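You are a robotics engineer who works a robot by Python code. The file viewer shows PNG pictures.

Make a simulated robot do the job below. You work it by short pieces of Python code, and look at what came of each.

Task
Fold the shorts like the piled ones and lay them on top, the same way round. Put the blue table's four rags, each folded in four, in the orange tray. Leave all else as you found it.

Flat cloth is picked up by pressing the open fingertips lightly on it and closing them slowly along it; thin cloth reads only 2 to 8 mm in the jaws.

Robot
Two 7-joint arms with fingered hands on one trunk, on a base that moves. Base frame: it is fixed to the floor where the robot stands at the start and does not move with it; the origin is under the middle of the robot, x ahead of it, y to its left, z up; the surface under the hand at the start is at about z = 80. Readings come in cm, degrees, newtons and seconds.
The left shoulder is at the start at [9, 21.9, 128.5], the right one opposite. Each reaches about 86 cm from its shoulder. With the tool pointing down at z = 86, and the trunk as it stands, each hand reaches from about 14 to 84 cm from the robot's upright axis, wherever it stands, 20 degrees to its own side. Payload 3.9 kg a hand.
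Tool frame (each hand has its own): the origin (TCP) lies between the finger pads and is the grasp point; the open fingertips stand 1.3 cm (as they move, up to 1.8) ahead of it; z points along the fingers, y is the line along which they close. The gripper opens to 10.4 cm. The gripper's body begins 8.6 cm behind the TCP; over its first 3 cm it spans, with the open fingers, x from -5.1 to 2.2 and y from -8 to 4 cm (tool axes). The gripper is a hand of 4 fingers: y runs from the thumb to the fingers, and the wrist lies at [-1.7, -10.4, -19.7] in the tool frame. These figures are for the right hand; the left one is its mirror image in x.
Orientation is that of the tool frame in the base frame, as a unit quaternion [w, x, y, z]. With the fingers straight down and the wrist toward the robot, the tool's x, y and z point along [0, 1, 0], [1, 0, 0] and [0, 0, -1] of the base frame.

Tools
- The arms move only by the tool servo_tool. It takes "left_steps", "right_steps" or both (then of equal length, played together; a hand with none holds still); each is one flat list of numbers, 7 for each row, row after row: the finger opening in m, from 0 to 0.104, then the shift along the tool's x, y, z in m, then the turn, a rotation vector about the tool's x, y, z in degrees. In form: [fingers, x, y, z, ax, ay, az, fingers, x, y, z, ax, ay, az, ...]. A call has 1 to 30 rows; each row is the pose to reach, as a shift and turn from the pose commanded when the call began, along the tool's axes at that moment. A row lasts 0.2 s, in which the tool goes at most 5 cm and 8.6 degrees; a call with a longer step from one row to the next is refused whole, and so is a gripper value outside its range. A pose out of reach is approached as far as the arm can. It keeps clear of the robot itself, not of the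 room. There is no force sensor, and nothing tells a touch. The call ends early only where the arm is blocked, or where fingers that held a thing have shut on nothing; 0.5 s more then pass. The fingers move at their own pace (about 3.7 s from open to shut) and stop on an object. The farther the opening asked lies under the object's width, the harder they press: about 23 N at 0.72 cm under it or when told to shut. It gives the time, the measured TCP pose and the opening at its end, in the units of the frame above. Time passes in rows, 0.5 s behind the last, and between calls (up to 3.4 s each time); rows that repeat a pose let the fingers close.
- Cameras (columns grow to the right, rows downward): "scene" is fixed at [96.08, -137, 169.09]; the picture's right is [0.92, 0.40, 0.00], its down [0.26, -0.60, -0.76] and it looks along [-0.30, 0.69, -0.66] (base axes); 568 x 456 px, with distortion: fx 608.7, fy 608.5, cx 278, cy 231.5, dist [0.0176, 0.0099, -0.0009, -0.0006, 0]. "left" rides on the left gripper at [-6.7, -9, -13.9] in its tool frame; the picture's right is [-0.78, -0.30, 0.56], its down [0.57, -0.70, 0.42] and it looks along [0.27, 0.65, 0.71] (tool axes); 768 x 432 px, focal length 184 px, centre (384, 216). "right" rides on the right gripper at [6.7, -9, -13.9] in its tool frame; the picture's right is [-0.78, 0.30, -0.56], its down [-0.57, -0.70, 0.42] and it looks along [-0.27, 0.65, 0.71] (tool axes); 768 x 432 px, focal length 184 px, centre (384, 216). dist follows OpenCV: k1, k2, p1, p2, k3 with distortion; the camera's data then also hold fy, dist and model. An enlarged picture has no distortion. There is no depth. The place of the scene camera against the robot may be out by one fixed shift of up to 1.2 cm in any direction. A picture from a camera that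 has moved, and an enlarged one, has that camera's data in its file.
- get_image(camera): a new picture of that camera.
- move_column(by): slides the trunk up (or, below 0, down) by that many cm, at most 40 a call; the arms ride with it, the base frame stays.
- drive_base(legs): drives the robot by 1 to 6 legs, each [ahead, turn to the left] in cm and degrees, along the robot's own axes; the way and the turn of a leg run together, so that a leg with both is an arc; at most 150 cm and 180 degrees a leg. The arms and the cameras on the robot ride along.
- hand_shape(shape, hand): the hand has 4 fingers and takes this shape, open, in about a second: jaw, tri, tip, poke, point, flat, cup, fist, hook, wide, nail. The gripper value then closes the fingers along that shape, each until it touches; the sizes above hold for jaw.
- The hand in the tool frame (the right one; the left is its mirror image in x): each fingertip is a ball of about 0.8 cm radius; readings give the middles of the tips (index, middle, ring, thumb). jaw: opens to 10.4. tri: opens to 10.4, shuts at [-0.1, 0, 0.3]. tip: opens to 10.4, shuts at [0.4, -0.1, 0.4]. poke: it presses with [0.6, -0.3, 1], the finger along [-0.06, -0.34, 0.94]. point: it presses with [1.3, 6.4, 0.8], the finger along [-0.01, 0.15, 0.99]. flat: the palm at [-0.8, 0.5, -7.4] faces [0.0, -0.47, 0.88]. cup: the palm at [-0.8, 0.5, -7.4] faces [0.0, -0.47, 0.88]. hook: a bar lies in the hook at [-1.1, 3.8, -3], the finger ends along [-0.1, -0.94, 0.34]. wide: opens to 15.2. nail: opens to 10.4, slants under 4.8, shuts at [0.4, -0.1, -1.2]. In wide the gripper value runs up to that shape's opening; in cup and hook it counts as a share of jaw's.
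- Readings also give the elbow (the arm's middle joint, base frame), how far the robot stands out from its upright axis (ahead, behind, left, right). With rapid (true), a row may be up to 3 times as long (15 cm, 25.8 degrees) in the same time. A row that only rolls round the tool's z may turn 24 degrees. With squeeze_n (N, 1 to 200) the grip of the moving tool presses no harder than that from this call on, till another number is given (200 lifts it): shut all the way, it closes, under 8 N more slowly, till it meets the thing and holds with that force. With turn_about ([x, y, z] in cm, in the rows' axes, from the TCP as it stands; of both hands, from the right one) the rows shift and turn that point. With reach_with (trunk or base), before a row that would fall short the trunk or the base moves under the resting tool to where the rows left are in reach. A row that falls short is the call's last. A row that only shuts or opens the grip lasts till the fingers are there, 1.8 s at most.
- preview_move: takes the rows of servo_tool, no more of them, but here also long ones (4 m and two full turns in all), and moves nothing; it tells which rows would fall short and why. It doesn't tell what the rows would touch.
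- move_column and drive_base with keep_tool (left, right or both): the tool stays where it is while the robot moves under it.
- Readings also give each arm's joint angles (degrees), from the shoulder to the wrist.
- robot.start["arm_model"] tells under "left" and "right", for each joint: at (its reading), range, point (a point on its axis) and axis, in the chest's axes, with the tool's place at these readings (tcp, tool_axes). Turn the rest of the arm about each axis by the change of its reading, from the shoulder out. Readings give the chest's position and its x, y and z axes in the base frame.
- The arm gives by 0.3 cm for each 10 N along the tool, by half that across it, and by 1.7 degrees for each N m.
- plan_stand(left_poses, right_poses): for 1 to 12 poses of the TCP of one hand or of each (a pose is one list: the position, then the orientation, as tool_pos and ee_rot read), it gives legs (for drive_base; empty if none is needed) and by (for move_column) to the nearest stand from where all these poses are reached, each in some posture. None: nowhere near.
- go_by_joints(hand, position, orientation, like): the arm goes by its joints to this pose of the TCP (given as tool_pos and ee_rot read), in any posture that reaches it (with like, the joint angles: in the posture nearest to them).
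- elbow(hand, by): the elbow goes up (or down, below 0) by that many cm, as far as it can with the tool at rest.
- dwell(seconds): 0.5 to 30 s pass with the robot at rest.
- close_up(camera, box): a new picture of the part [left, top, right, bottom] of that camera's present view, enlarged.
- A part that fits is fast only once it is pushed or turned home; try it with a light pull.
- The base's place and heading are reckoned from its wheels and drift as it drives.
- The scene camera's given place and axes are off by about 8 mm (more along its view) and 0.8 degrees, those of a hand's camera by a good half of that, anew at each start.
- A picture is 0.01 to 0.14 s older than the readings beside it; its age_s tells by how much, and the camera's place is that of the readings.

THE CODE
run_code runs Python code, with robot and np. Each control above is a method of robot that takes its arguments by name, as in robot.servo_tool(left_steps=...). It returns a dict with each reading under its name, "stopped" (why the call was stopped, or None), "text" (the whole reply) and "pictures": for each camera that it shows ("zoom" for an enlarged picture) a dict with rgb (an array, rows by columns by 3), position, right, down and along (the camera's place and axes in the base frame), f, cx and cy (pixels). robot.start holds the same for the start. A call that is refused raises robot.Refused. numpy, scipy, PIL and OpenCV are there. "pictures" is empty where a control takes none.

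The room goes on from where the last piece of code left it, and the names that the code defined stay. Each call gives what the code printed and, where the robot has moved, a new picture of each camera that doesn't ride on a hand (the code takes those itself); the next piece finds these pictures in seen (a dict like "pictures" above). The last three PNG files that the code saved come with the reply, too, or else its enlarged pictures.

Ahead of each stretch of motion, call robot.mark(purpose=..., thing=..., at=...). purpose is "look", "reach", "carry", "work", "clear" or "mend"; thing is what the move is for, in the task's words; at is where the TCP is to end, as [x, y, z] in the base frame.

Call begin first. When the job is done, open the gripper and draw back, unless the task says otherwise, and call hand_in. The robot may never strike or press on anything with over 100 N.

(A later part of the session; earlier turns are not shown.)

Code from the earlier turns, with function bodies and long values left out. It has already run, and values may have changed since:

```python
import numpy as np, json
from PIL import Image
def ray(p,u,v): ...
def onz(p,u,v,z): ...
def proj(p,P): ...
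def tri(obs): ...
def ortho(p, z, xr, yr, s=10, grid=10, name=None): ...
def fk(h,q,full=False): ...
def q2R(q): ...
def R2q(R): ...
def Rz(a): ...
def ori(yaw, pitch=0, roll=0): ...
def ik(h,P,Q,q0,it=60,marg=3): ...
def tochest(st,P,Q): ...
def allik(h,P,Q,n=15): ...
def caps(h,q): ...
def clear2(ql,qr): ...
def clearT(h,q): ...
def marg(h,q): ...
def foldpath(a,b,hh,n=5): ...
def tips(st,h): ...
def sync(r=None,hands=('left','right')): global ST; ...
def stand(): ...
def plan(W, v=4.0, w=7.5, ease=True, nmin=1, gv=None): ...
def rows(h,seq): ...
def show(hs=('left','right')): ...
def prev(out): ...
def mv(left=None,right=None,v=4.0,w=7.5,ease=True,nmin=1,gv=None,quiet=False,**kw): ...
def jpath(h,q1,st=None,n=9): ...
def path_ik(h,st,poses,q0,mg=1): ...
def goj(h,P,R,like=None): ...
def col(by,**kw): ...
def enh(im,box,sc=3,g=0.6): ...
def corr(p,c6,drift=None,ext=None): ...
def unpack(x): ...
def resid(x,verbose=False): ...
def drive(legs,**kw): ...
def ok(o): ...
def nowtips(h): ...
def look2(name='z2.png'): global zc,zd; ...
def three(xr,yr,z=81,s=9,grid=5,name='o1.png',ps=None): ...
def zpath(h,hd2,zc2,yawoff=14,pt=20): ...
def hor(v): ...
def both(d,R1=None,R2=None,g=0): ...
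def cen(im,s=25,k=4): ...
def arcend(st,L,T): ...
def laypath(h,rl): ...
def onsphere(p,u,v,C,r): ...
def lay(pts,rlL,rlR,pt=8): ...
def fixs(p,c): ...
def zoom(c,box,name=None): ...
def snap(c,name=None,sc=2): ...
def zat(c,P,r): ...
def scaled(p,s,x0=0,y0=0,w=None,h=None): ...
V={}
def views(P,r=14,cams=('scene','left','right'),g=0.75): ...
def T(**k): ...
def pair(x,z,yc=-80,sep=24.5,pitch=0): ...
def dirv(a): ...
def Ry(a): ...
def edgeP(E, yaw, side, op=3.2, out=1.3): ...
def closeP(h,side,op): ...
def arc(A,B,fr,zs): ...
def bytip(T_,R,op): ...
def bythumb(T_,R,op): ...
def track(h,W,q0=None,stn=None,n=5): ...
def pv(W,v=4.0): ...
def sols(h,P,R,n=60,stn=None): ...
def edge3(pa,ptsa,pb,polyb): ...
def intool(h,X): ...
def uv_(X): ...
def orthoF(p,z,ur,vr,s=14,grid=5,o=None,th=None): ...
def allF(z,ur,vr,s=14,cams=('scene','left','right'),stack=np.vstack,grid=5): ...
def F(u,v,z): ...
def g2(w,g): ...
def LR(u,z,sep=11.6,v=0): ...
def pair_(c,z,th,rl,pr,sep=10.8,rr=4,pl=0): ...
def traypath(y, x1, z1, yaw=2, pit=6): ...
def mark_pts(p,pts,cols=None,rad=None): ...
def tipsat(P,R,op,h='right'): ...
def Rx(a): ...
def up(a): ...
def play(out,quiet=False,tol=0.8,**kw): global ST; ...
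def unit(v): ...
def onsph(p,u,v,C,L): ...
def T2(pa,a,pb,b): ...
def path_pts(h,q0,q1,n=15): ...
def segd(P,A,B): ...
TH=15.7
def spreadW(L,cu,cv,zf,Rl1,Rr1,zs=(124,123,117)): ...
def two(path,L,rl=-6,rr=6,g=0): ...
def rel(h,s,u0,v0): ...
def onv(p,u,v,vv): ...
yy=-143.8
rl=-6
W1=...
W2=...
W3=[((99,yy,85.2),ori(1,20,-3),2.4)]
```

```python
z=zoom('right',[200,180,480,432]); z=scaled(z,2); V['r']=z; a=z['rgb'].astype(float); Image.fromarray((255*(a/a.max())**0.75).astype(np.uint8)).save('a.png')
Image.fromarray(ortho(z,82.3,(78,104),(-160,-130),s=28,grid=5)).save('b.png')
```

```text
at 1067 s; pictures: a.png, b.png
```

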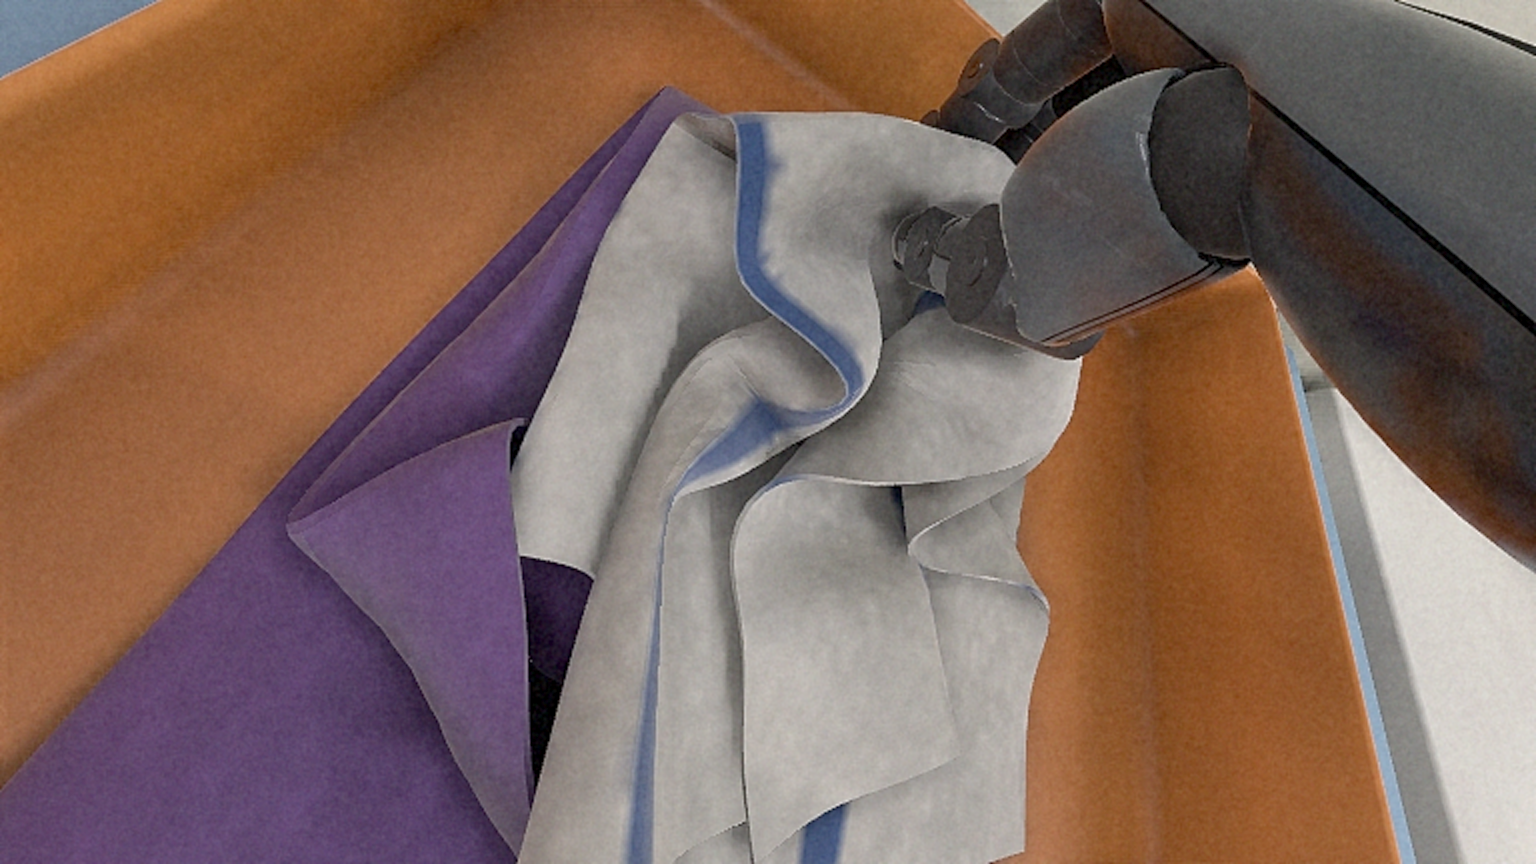

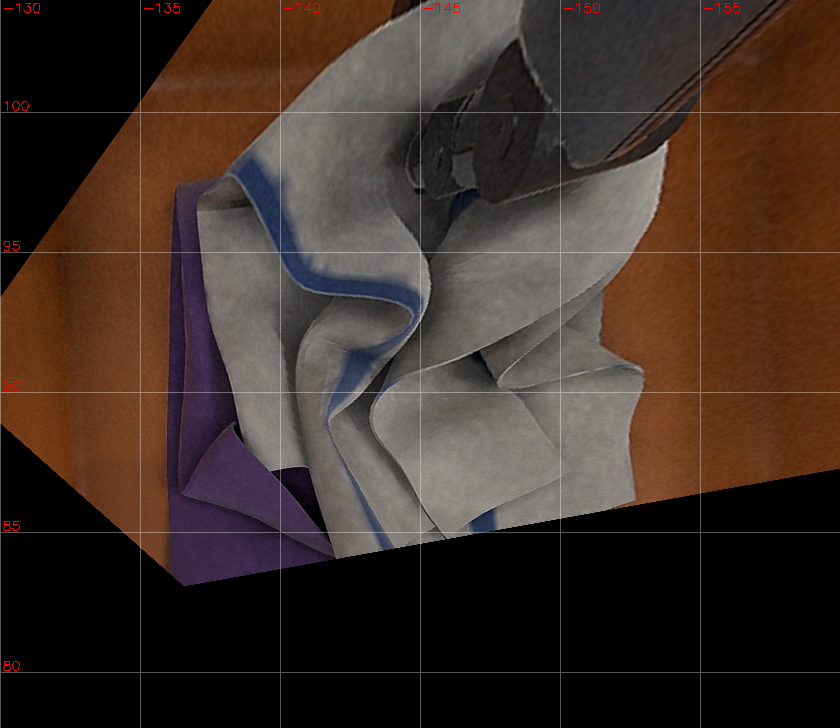

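```python
robot.mark(purpose='mend',thing='white rag',at=[82,-128,106])
mv(right=[((94,yy,89.5),ori(1,5,-6),0),((90,yy,95),ori(1,2,-8),0),((87,yy,100),ori(1,0,-8),0),((85,-141,105),ori(5,0,-8),0),((83,-128,106),ori(15,0,-8),0)],v=[1.8,1.8,2,2.5,3])
views((88,-143,84),r=15,cams=('right','left'))
```

```text
right [83.0, -128.0, 106.11] err [0.   0.   0.11] rot 0.3 gap 0.44 q [49, 128, -66, 115, 102, -33, 6] tipz [105.61 105.84 106.53 106.05]
at 1072 s; pictures: scene, vr.png, vl.png
```

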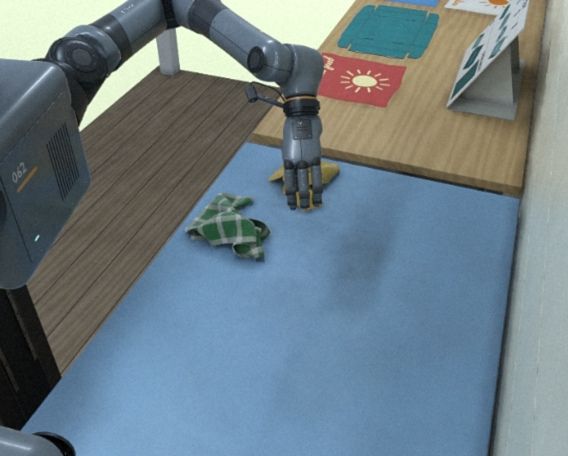

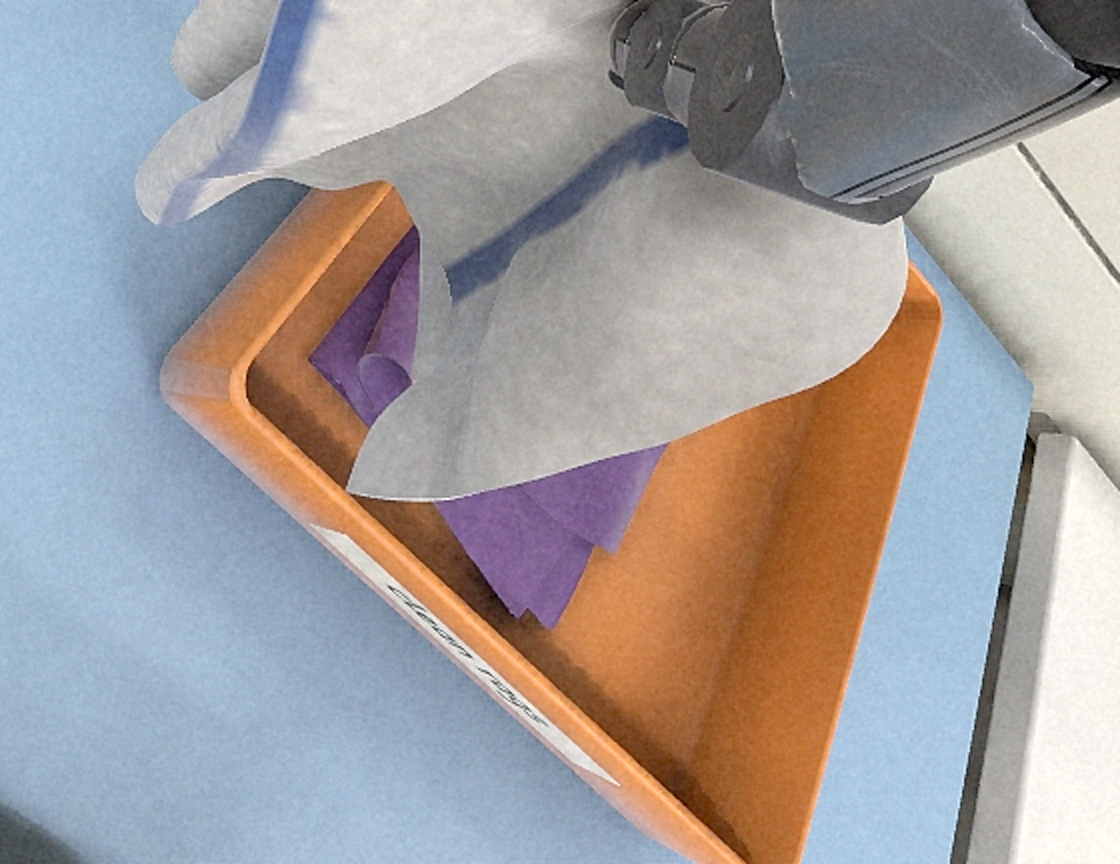

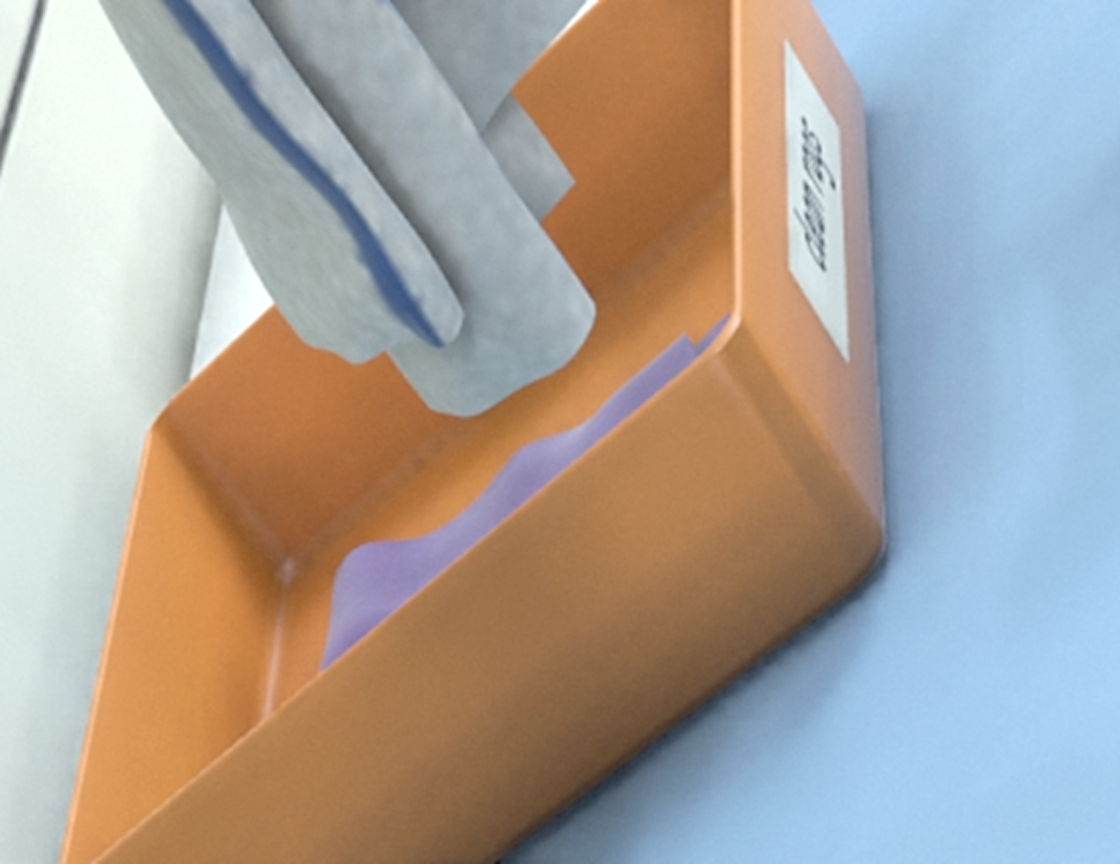

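```python
robot.mark(purpose='mend',thing='white rag',at=list(F(55,-1,100)))
WR=[((80,-105,105),ori(50,0,-6),0),(F(56,-10,101),ori(TH+80,0,-2),0),(F(55,-1,99),ori(TH+90,0,2),0)]
WL=[(None,None,4),(F(48,14,104),ori(TH-85,0,10),3.6),(F(46.5,6,106),ori(TH-90,0,16),3.4)]
mv(left=WL,right=WR,v=3.5,w=6.5)
views(F(52,-1,96),r=11)
```

```text
left [65.46, -67.53, 106.0] err [0.12 0.01 0.  ] rot 0.6 gap 3.36 q [62, 76, -51, 136, 92, -54, -20] tipz [105.31 105.87 106.73 105.78]
right [75.31, -72.0, 99.03] err [-0.11 -0.02  0.03] rot 0.3 gap 0.44 q [70, 51, -62, 100, 105, -62, -32] tipz [98.66 98.72 98.92 98.97]
at 1077 s; pictures: scene, vs.png, vl.png, vr.png
```

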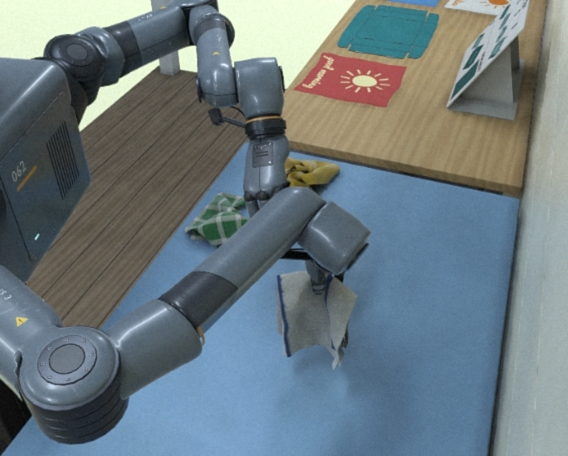

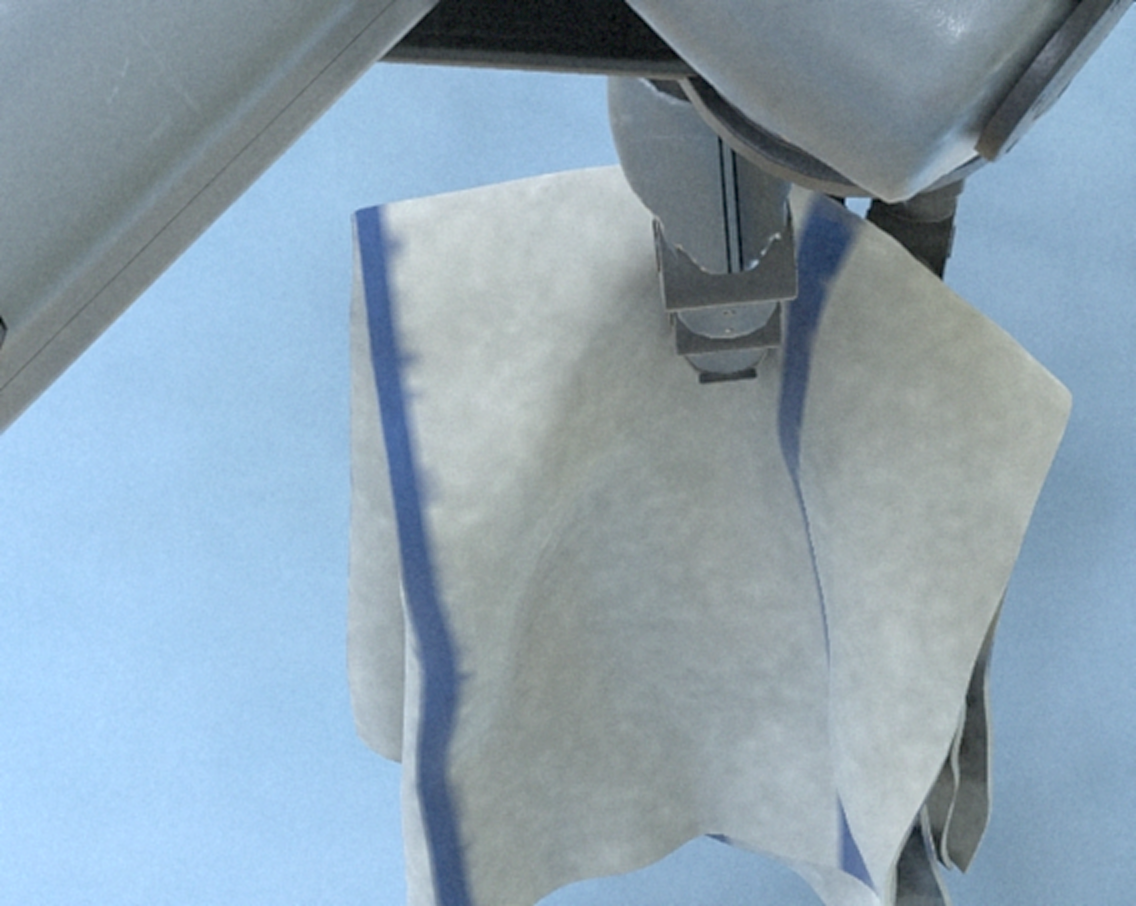

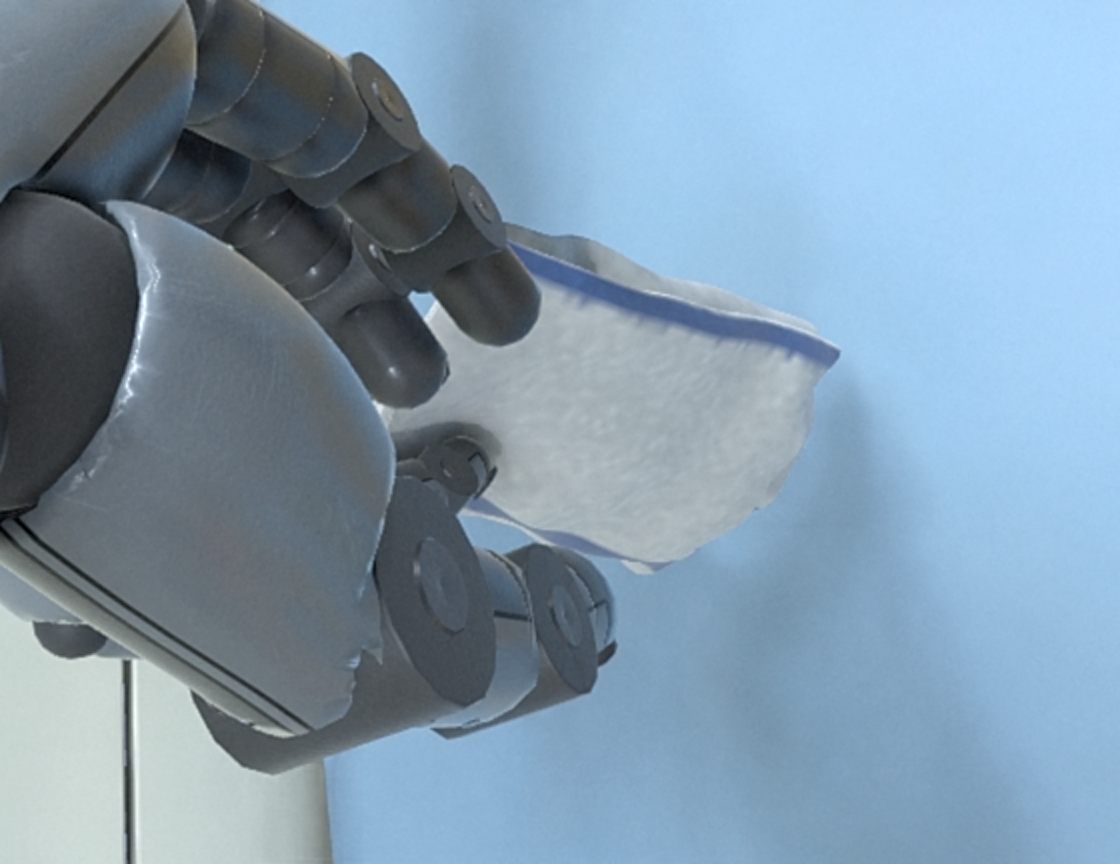

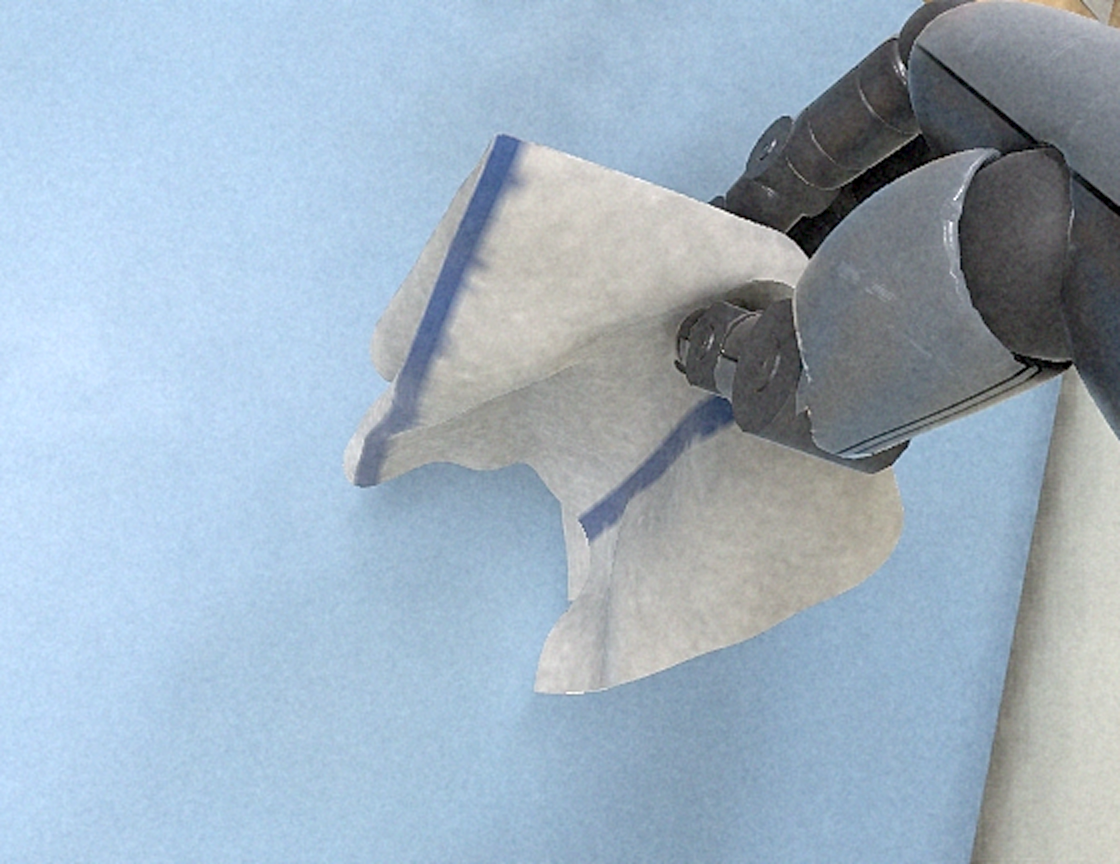

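```python
vx=T(s=(355,212),r=(497,135)); print(uv_(vx))
for X,e in edge3(V['s'],[(420,200),(500,184),(580,170)],V['r'],[(497,135),(600,166),(700,203),(790,238)]): print('ridge',uv_(X),round(e,2))
for X,e in edge3(V['s'],[(363,280),(372,360),(386,450)],V['r'],[(497,135),(470,195),(445,255),(425,315),(398,380)]): print('B thumb side',uv_(X),round(e,2))
print(uv_(T(s=(358,738),r=(375,365),l=(840,352))), uv_(T(s=(1071,398),r=(900,500))))
```

```text
[ 69.  -74.3 101.5] [0.06 0.06]
[ 48.2  -1.4 101.5]
ridge [ 49.2  -0.9 101.4] 0.0
ridge [ 50.6  -0.6 101.7] 0.0
ridge [ 52.   -0.4 102. ] 0.0
B thumb side [ 49.   -6.9 105.4] 0.0
B thumb side [ 49.2  -6.7 103.3] 0.02
B thumb side [ 49.3  -5.6 100. ] 0.03
[ 69.2 -74.2  87.2] [0.31 0.36 0.05]
[ 81.4 -71.3  99.2] [0.05 0.05]
[48.5 -1.5 87.2] [61.  -2.  99.2]
at 1077 s; pictures: none, as the robot has not moved
```

```python
RL=ori(TH-86,0,27); PL=F(49.55,-1.0,99.3)
print([uv_(t) for t in tipsat(PL,RL,3.0,'left')])
WL=[(PL-RL[:,2]*6+np.array([0,0,0.6]),RL,3.2),(PL,RL,3.0)]
track('left',WL)
robot.mark(purpose='reach',thing='white rag',at=list(PL))
mv(left=WL,v=[2.5,1.3])
views(F(51,-1,99),r=7)
```

```text
[array([49.1, -3.3, 98.6]), array([50.9, -3.2, 99.4]), array([ 52.5,  -3.1, 100.7]), array([49.5,  1.3, 99. ])]
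left [ 68. -74. 105.] [ 61  60 -58 139  58 -59  -1] 0.0
left [ 70. -73.  99.] [ 53  56 -61 132  50 -56  -6] 0.0
left [70.26, -73.47, 99.27] err [ 0.09 -0.02 -0.03] rot 0.3 gap 3.0 q [60, 59, -68, 132, 50, -51, -2] tipz [ 98.46  99.43 100.71  99.01]
at 1080 s; pictures: scene, vs.png, vl.png, vr.png
```

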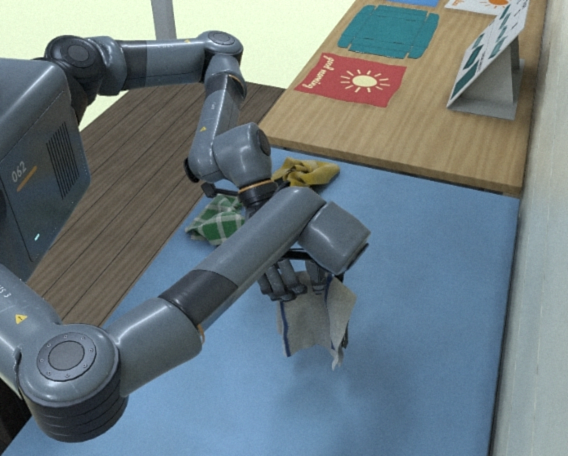

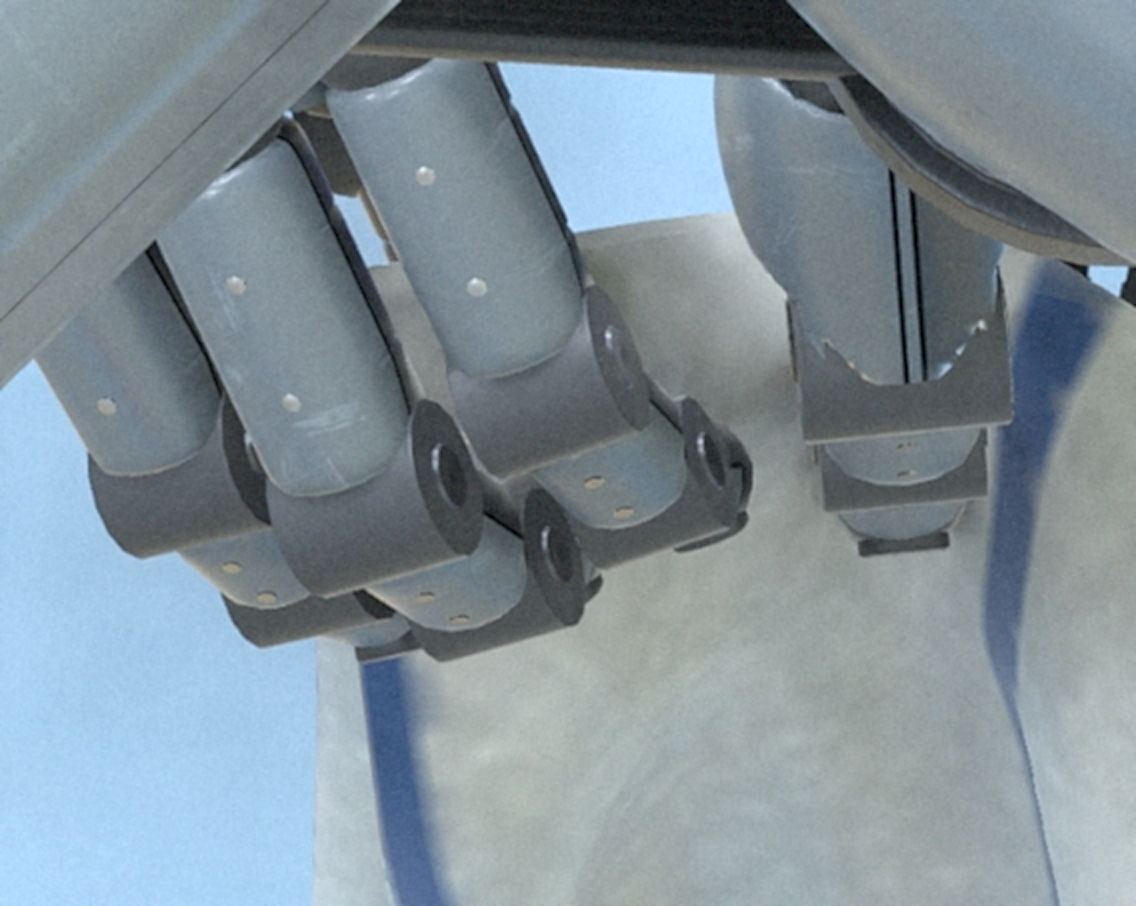

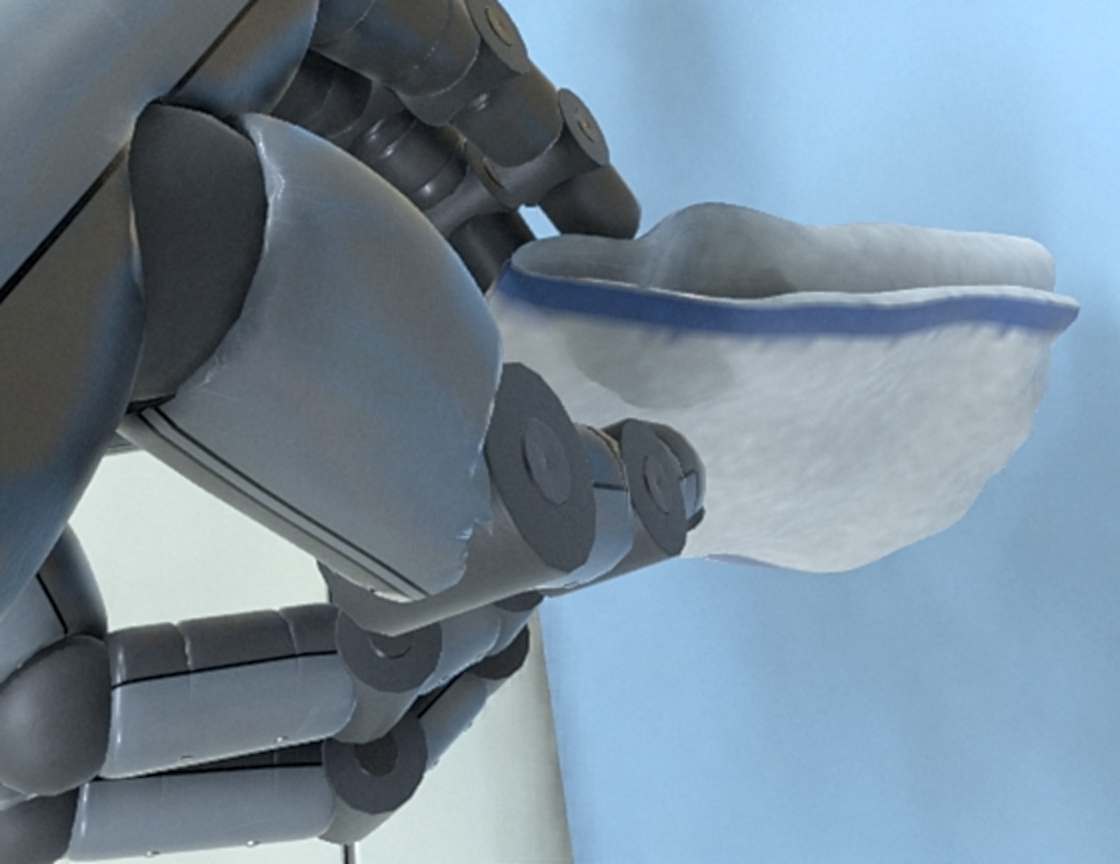

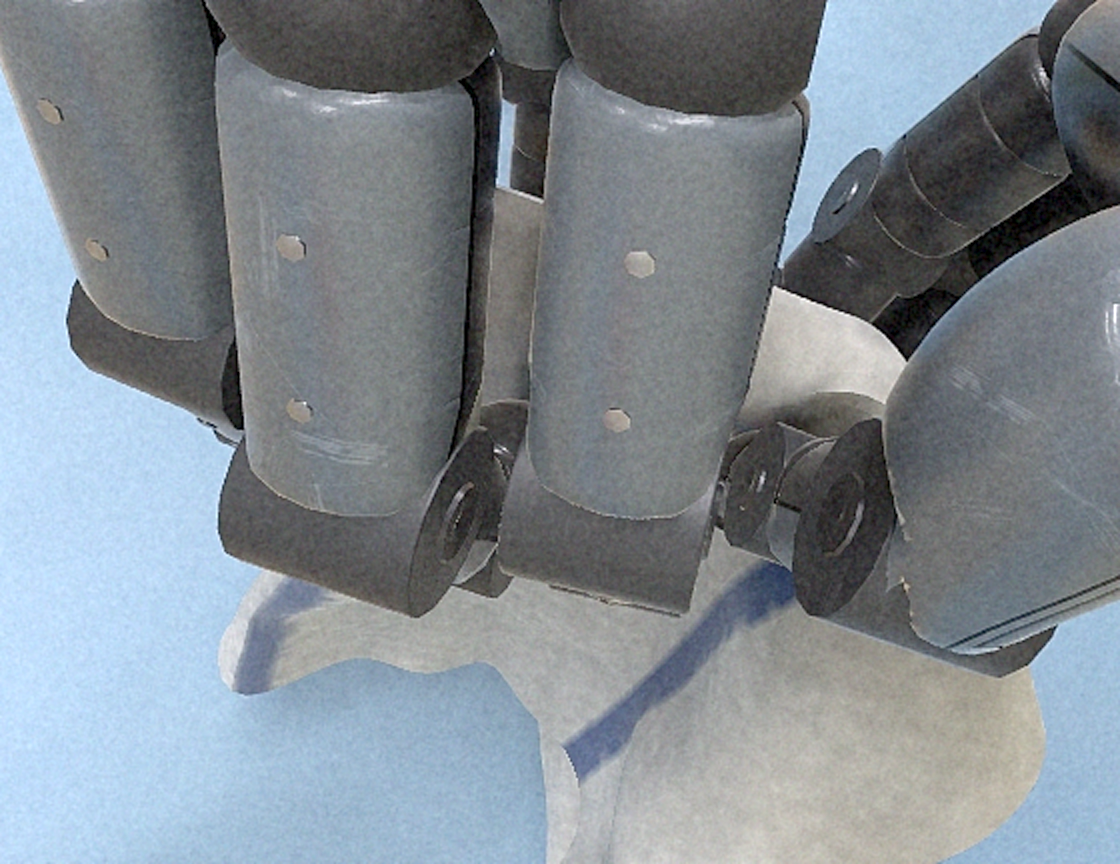

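```python
robot.mark(purpose='work',thing='white rag',at=list(PL))
mv(left=[(F(50.05,-1.1,99.3),RL,2.6),(None,None,0),(None,None,0)],v=0.3,gv=0.5,ease=False)
views(F(51,-1,99),r=7,cams=('scene','left'))
```

```text
left [70.77, -73.39, 99.26] err [ 0.09  0.03 -0.04] rot 0.3 gap 0.64 q [60, 59, -67, 131, 51, -51, -2] tipz [ 98.61  99.43 100.49  99.19]
at 1084 s; pictures: scene, vs.png, vl.png
```

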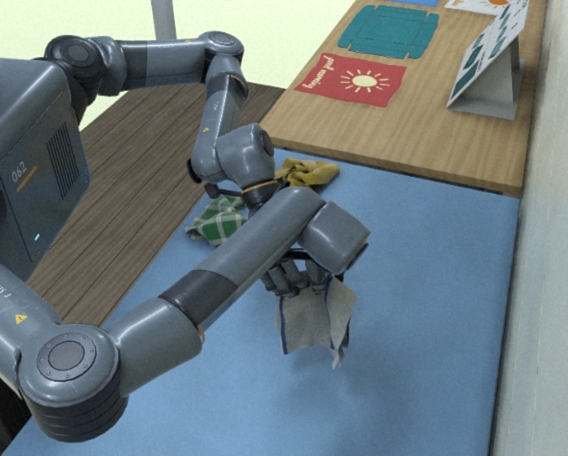

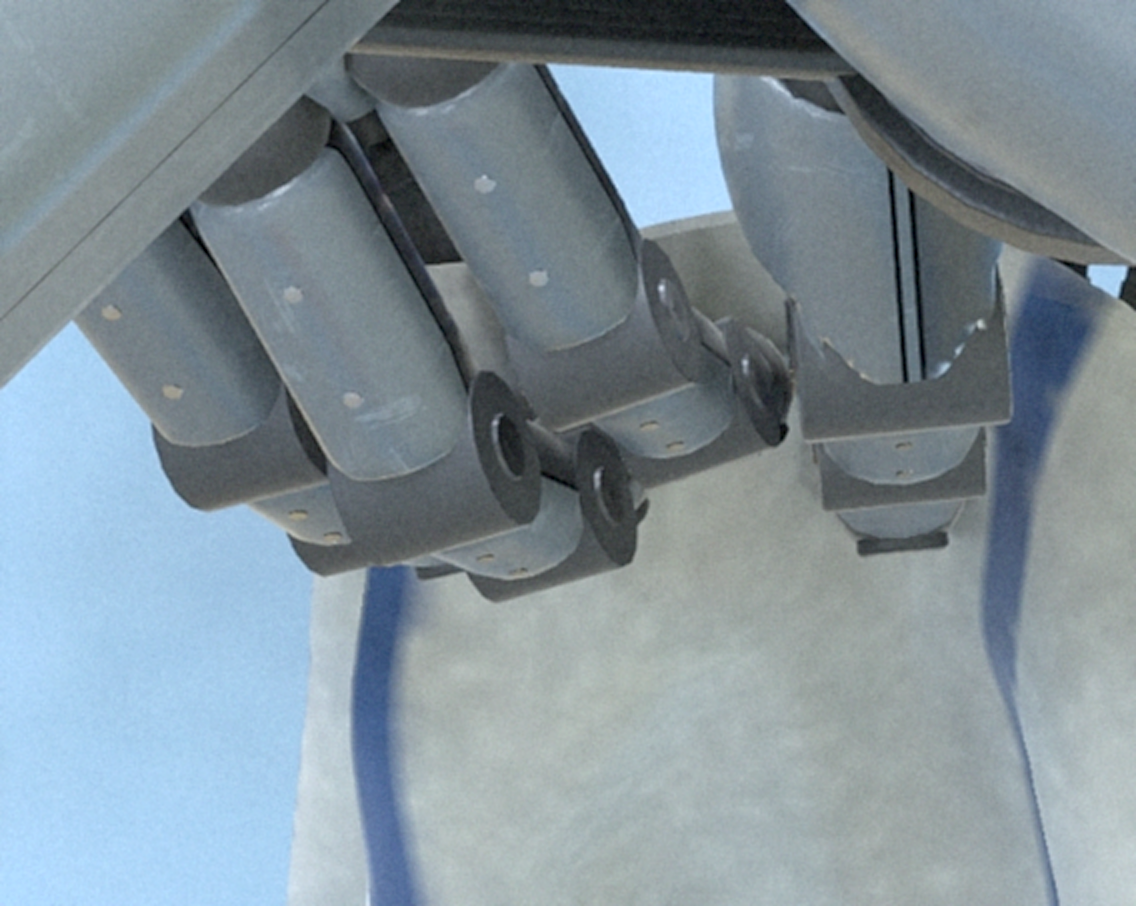

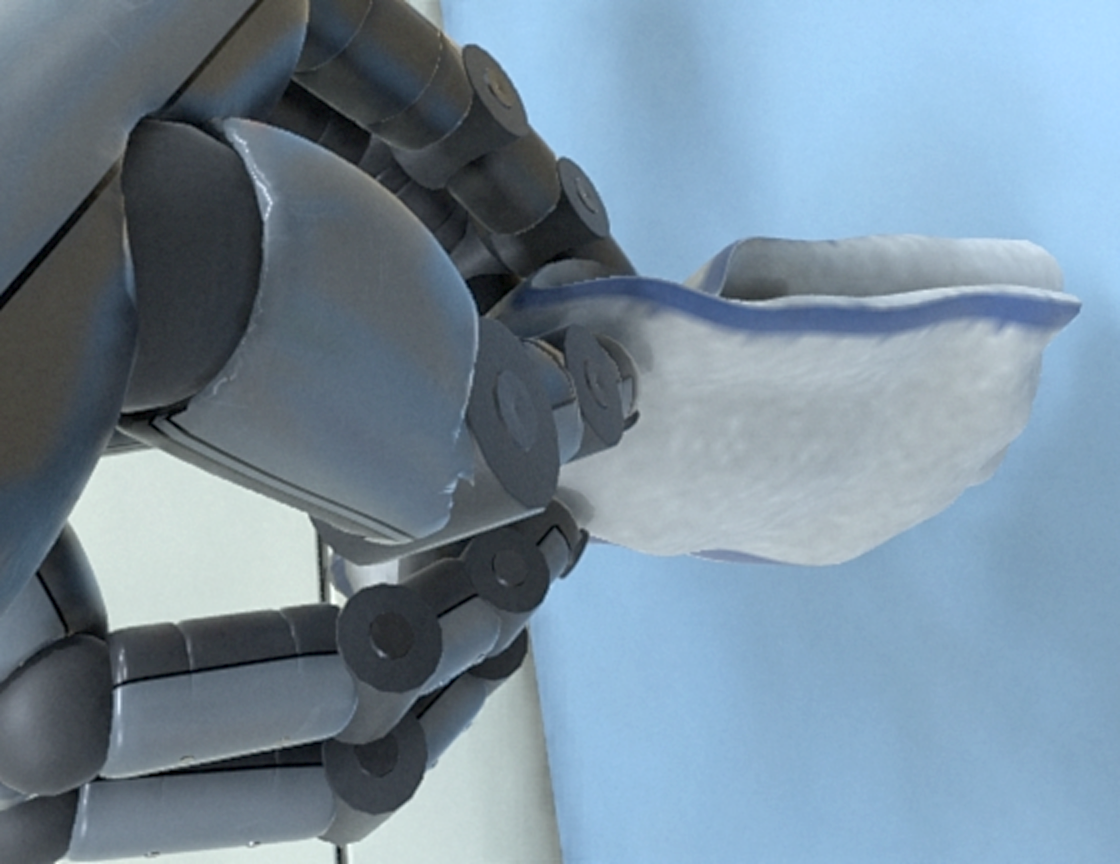

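```python
W=[(F(58,-1,104),ori(TH+90,0,2),3),(F(62,-20,106),ori(70,0,0),3),((88,-108,102),ori(10,0,0),3),((90,-124,97),ori(-55,0,0),3),((91,-131.5,92),ori(-90,0,0),3),((91,-131.5,85.5),ori(-90,0,0),3),((88,-105,85.5),ori(-82,0,0),0),(F(53,-11,85.5),ori(TH-90,0,0),0)]
track('right',W); r=pv({'right':W}); print(r['text'][-600:])
```

```text
right [ 78. -71. 104.] [ 71  46 -54  92 105 -72 -33] 0.0
right [ 87. -88. 106.] [ 60  71 -46 101  97 -64 -14] 0.0
right [  88. -108.  102.] [ 39 100 -47 118  68 -49  51] 0.0
right [  90. -124.   97.] [ 37  92 -51 102  53 -78 101] 0.0
right [  91. -132.   92.] [ 46  79 -61  77  57 -89 119] 0.0
right [  91. -132.   86.] [ 45  74 -66  71  56 -82 122] 0.0
right [  88. -105.   86.] [  56   60  -74   92   56 -100  144] 0.0
right [ 76. -82.  86.] [  74   36  -90   98   71 -106  169] 0.0
right hand would fall short: row 18, 28, 29, 30 (row 18: the arm is stretched; short by 2.4 cm and 202.0 degrees; the last pose is in reach with the trunk moved by -15.0 cm; with reach_with the robot looks for a place from which the rows are in reach)
right fingertips at the last pose, as now bent (base frame): [[77.2, -83.1, 85.1], [75.3, -83.4, 85.2], [73.4, -83.5, 85.5], [76.0, -81.9, 85.5]]
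right hand would fall short: row 18, 28, 29, 30 (row 18: the arm is stretched; short by 2.4 cm and 202.0 degrees; the last pose is in reach with the trunk moved by -15.0 cm; with reach_with the robot looks for a place from which the rows are in reach)
right fingertips at the last pose, as now bent (base frame): [[77.2, -83.1, 85.1], [75.3, -83.4, 85.2], [73.4, -83.5, 85.5], [76.0, -81.9, 85.5]]
at 1085 s; pictures: scene
```

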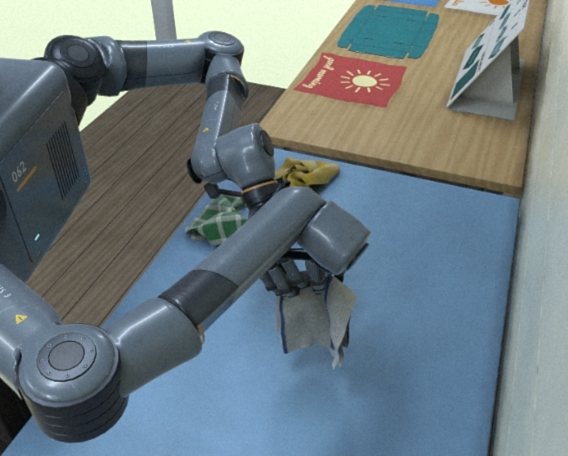

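```python
for c,a in [((76,-101),8),((78,-103),10),((76,-101),15)]:
    Ut,Vt=dirv(a),dirv(a+90); c=np.array([c[0],c[1],0.])
    g=c+13.7*Vt+up(85.5)
    print(c,a,g.round(1),[q.round().astype(int).tolist() for q in sols('right',g,ori(a-90,0,0),n=40) if q[5]<0][:8])
    for nm,h,P,R in [('L end-','left',c-5.4*Ut-6*Vt+up(84),ori(a-90,0,12)),('L start-','left',c-5.4*Ut-8*Vt+up(97),ori(a-90,0,12)),('R end+','right',c+5.4*Ut+6*Vt+up(84),ori(a+90,0,0)),('R end-','right',c+5.4*Ut-6*Vt+up(84),ori(a+90,0,0))]:
        s_=[q for q in sols(h,P,R,n=14) if q[5]<0]; print('  ',nm,len(s_),s_[len(s_)//2].round() if s_ else None)
```

```text
[  76. -101.    0.] 8 [ 74.1 -87.4  85.5] []
   L end- 3 [ 49. -18. -62.  65.  38. -57. -24.]
   L start- 2 [ 86.  -5. -75.  75.  69. -50.  -2.]
   R end+ 3 [ 23.  51. -23.  97.  86. -76. -58.]
   R end- 3 [ 16.  46.  -3.  88.  83. -91. -73.]
[  78. -103.    0.] 10 [ 75.6 -89.5  85.5] []
   L end- 2 [  90.  -15. -100.   57.   84.  -27.   -3.]
   L start- 2 [102.  -9. -87.  64.  90. -38.  -3.]
   R end+ 3 [ 34.  62. -40.  91. 102. -67. -65.]
   R end- 2 [ 65.  77. -88.  76. 143. -60. -95.]
[  76. -101.    0.] 15 [ 72.5 -87.8  85.5] []
   L end- 3 [ 103.  -12. -115.   68.   74.  -15.   30.]
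   L start- 1 [ 68. -17. -59.  69.  45. -65.  -6.]
   R end+ 2 [ 58.  72. -75.  96. 122. -52. -71.]
   R end- 4 [ 34.  70. -41.  83. 114. -73. -82.]
at 1085 s; pictures: none, as the robot has not moved
```

```python
robot.mark(purpose='clear',thing='white rag',at=list(F(58,-1,105)))
mv(right=[(F(55.1,-1,99.2),None,2.4)],gv=0.7,ease=False,quiet=True)
robot.mark(purpose='reach',thing='orange tray',at=[91,-135,85.6])
WR=[(F(56.5,-1,104),ori(TH+90,0,4),3),(F(62,-14,107),ori(80,0,2),4),((88,-108,102),ori(30,0,0),6),((91,-132,96),ori(0,0,0),6.5)]
WL=[(F(49.5,-1,101),RL,0),(F(49,3,104),RL,0),(F(49,7,104),RL,0),(F(49,8,104),RL,0)]
mv(left=WL,right=WR,v=[2,3.5,4,3.5],w=7)
views((90,-143,83),r=17,cams=('right','left'))
Image.fromarray(np.hstack([ortho(V['r'],87.5,(76,106),(-163,-127),s=18,grid=5),ortho(V['r'],82.2,(76,106),(-163,-127),s=18,grid=5)])).save('o1.png')
```

```text
left [67.3, -64.99, 104.05] err [ 0.09 -0.05  0.05] rot 0.3 gap 0.48 q [60, 81, -59, 141, 72, -44, -14] tipz [103.31 104.22 105.34 104.03]
right [91.07, -131.95, 96.07] err [0.07 0.05 0.07] rot 0.4 gap 6.4 q [43, 104, -67, 90, 94, -30, 19] tipz [95.64 95.64 96.06 95.77]
at 1091 s; pictures: scene, vr.png, vl.png, o1.png
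```

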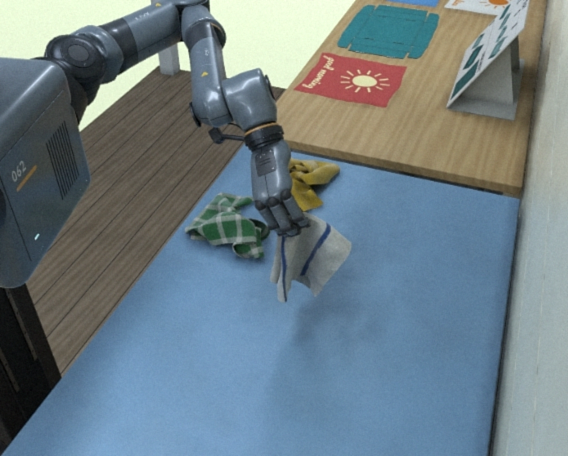

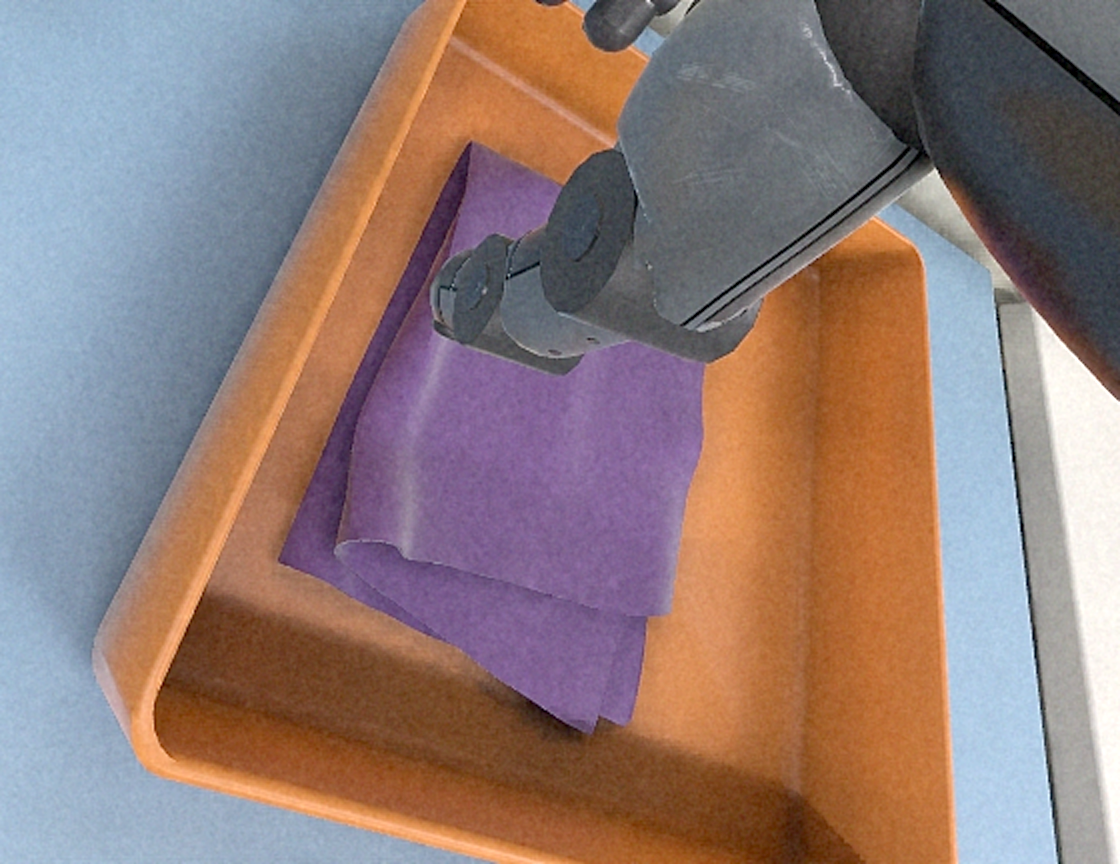

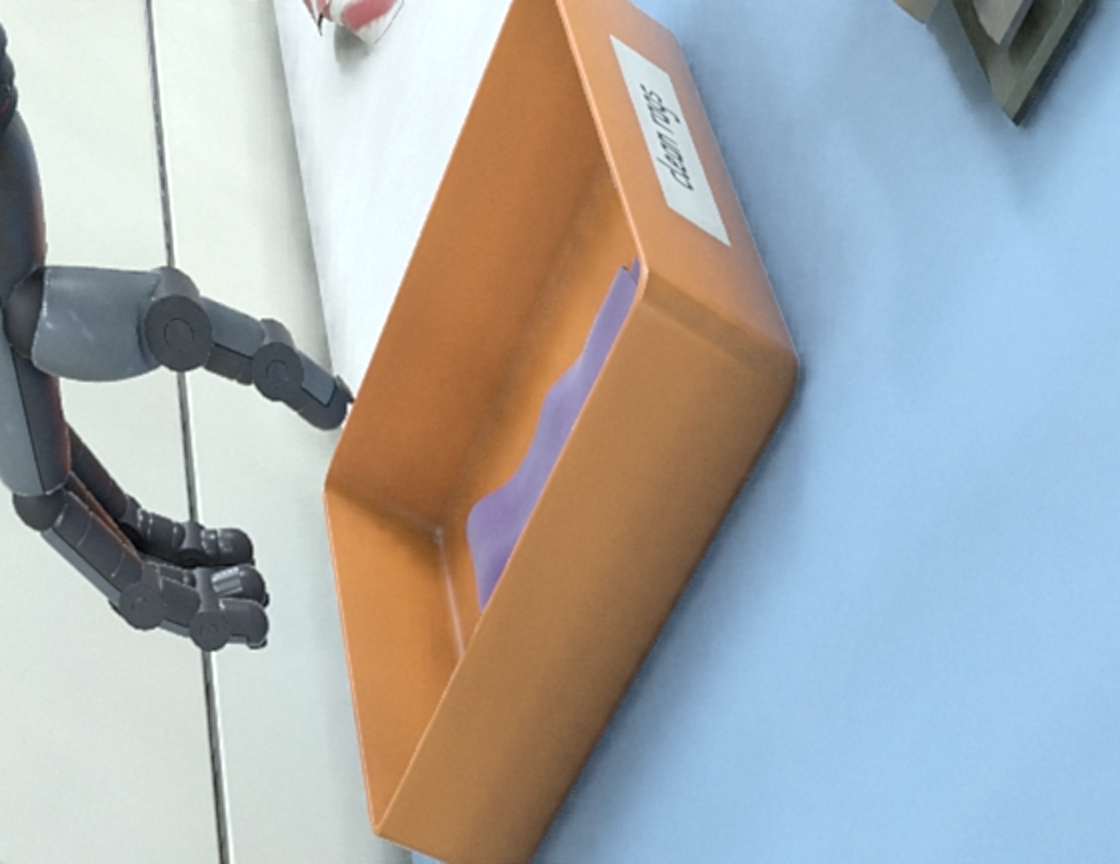

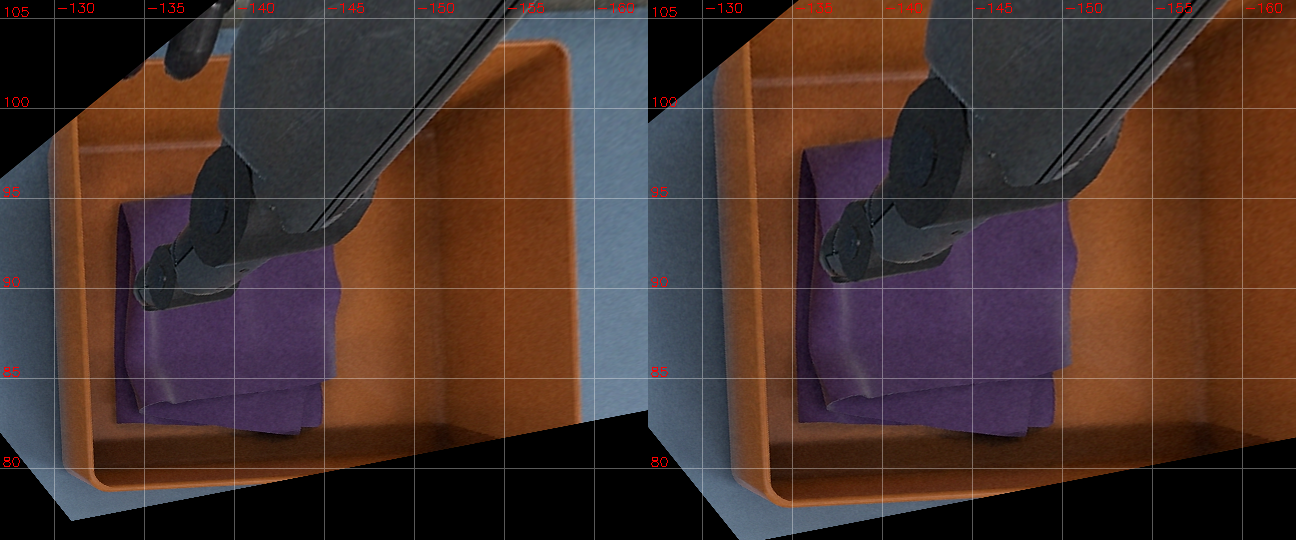

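```python
HOME={'r':V['r'],'l':V['l']}
HOME['nl']=T(r=(152,764),l=(644,272)); HOME['fr']=T(r=(920,255),l=(327,487)); HOME['fl']=onz(V['l'],378,833,HOME['nl'][2]); print(HOME['fl'])
HOME['base_nl']=T(r=(95,660),l=(797,362))
robot.mark(purpose='reach',thing='orange tray',at=[91,-135,85.7])
mv(right=[((91.3,-135.0,90.5),ori(-2,0,0),6.5),((91.3,-135.0,85.8),ori(-2,0,0),6.5)],v=[2.5,1.6])
robot.mark(purpose='carry',thing='orange tray',at=[74,-89.5,85.8])
mv(right=[((91.2,-132.5,85.8),ori(-2,0,0),6.5),((89.5,-124,85.8),ori(1,0,0),6.5)],v=[0.8,1.3])
views((89,-134,83),r=19,cams=('right','left'))
```

```text
[  78.7 -132.9   87.1] [0.03 0.03]
[ 104.  -159.1   86.9] [0.05 0.05]
[ 101.96454813 -131.18794009   87.12681182]
[  78.8 -132.5   80.7] [0.41 0.41]
right [91.37, -134.95, 85.87] err [0.07 0.05 0.07] rot 0.4 gap 6.4 q [42, 93, -77, 78, 94, -20, 18] tipz [85.45 85.46 85.89 85.56]
right [89.56, -124.1, 85.88] err [ 0.06 -0.1   0.08] rot 0.4 gap 6.4 q [37, 96, -74, 97, 54, -21, 58] tipz [85.44 85.46 85.91 85.58]
at 1096 s; pictures: scene, vr.png, vl.png
```

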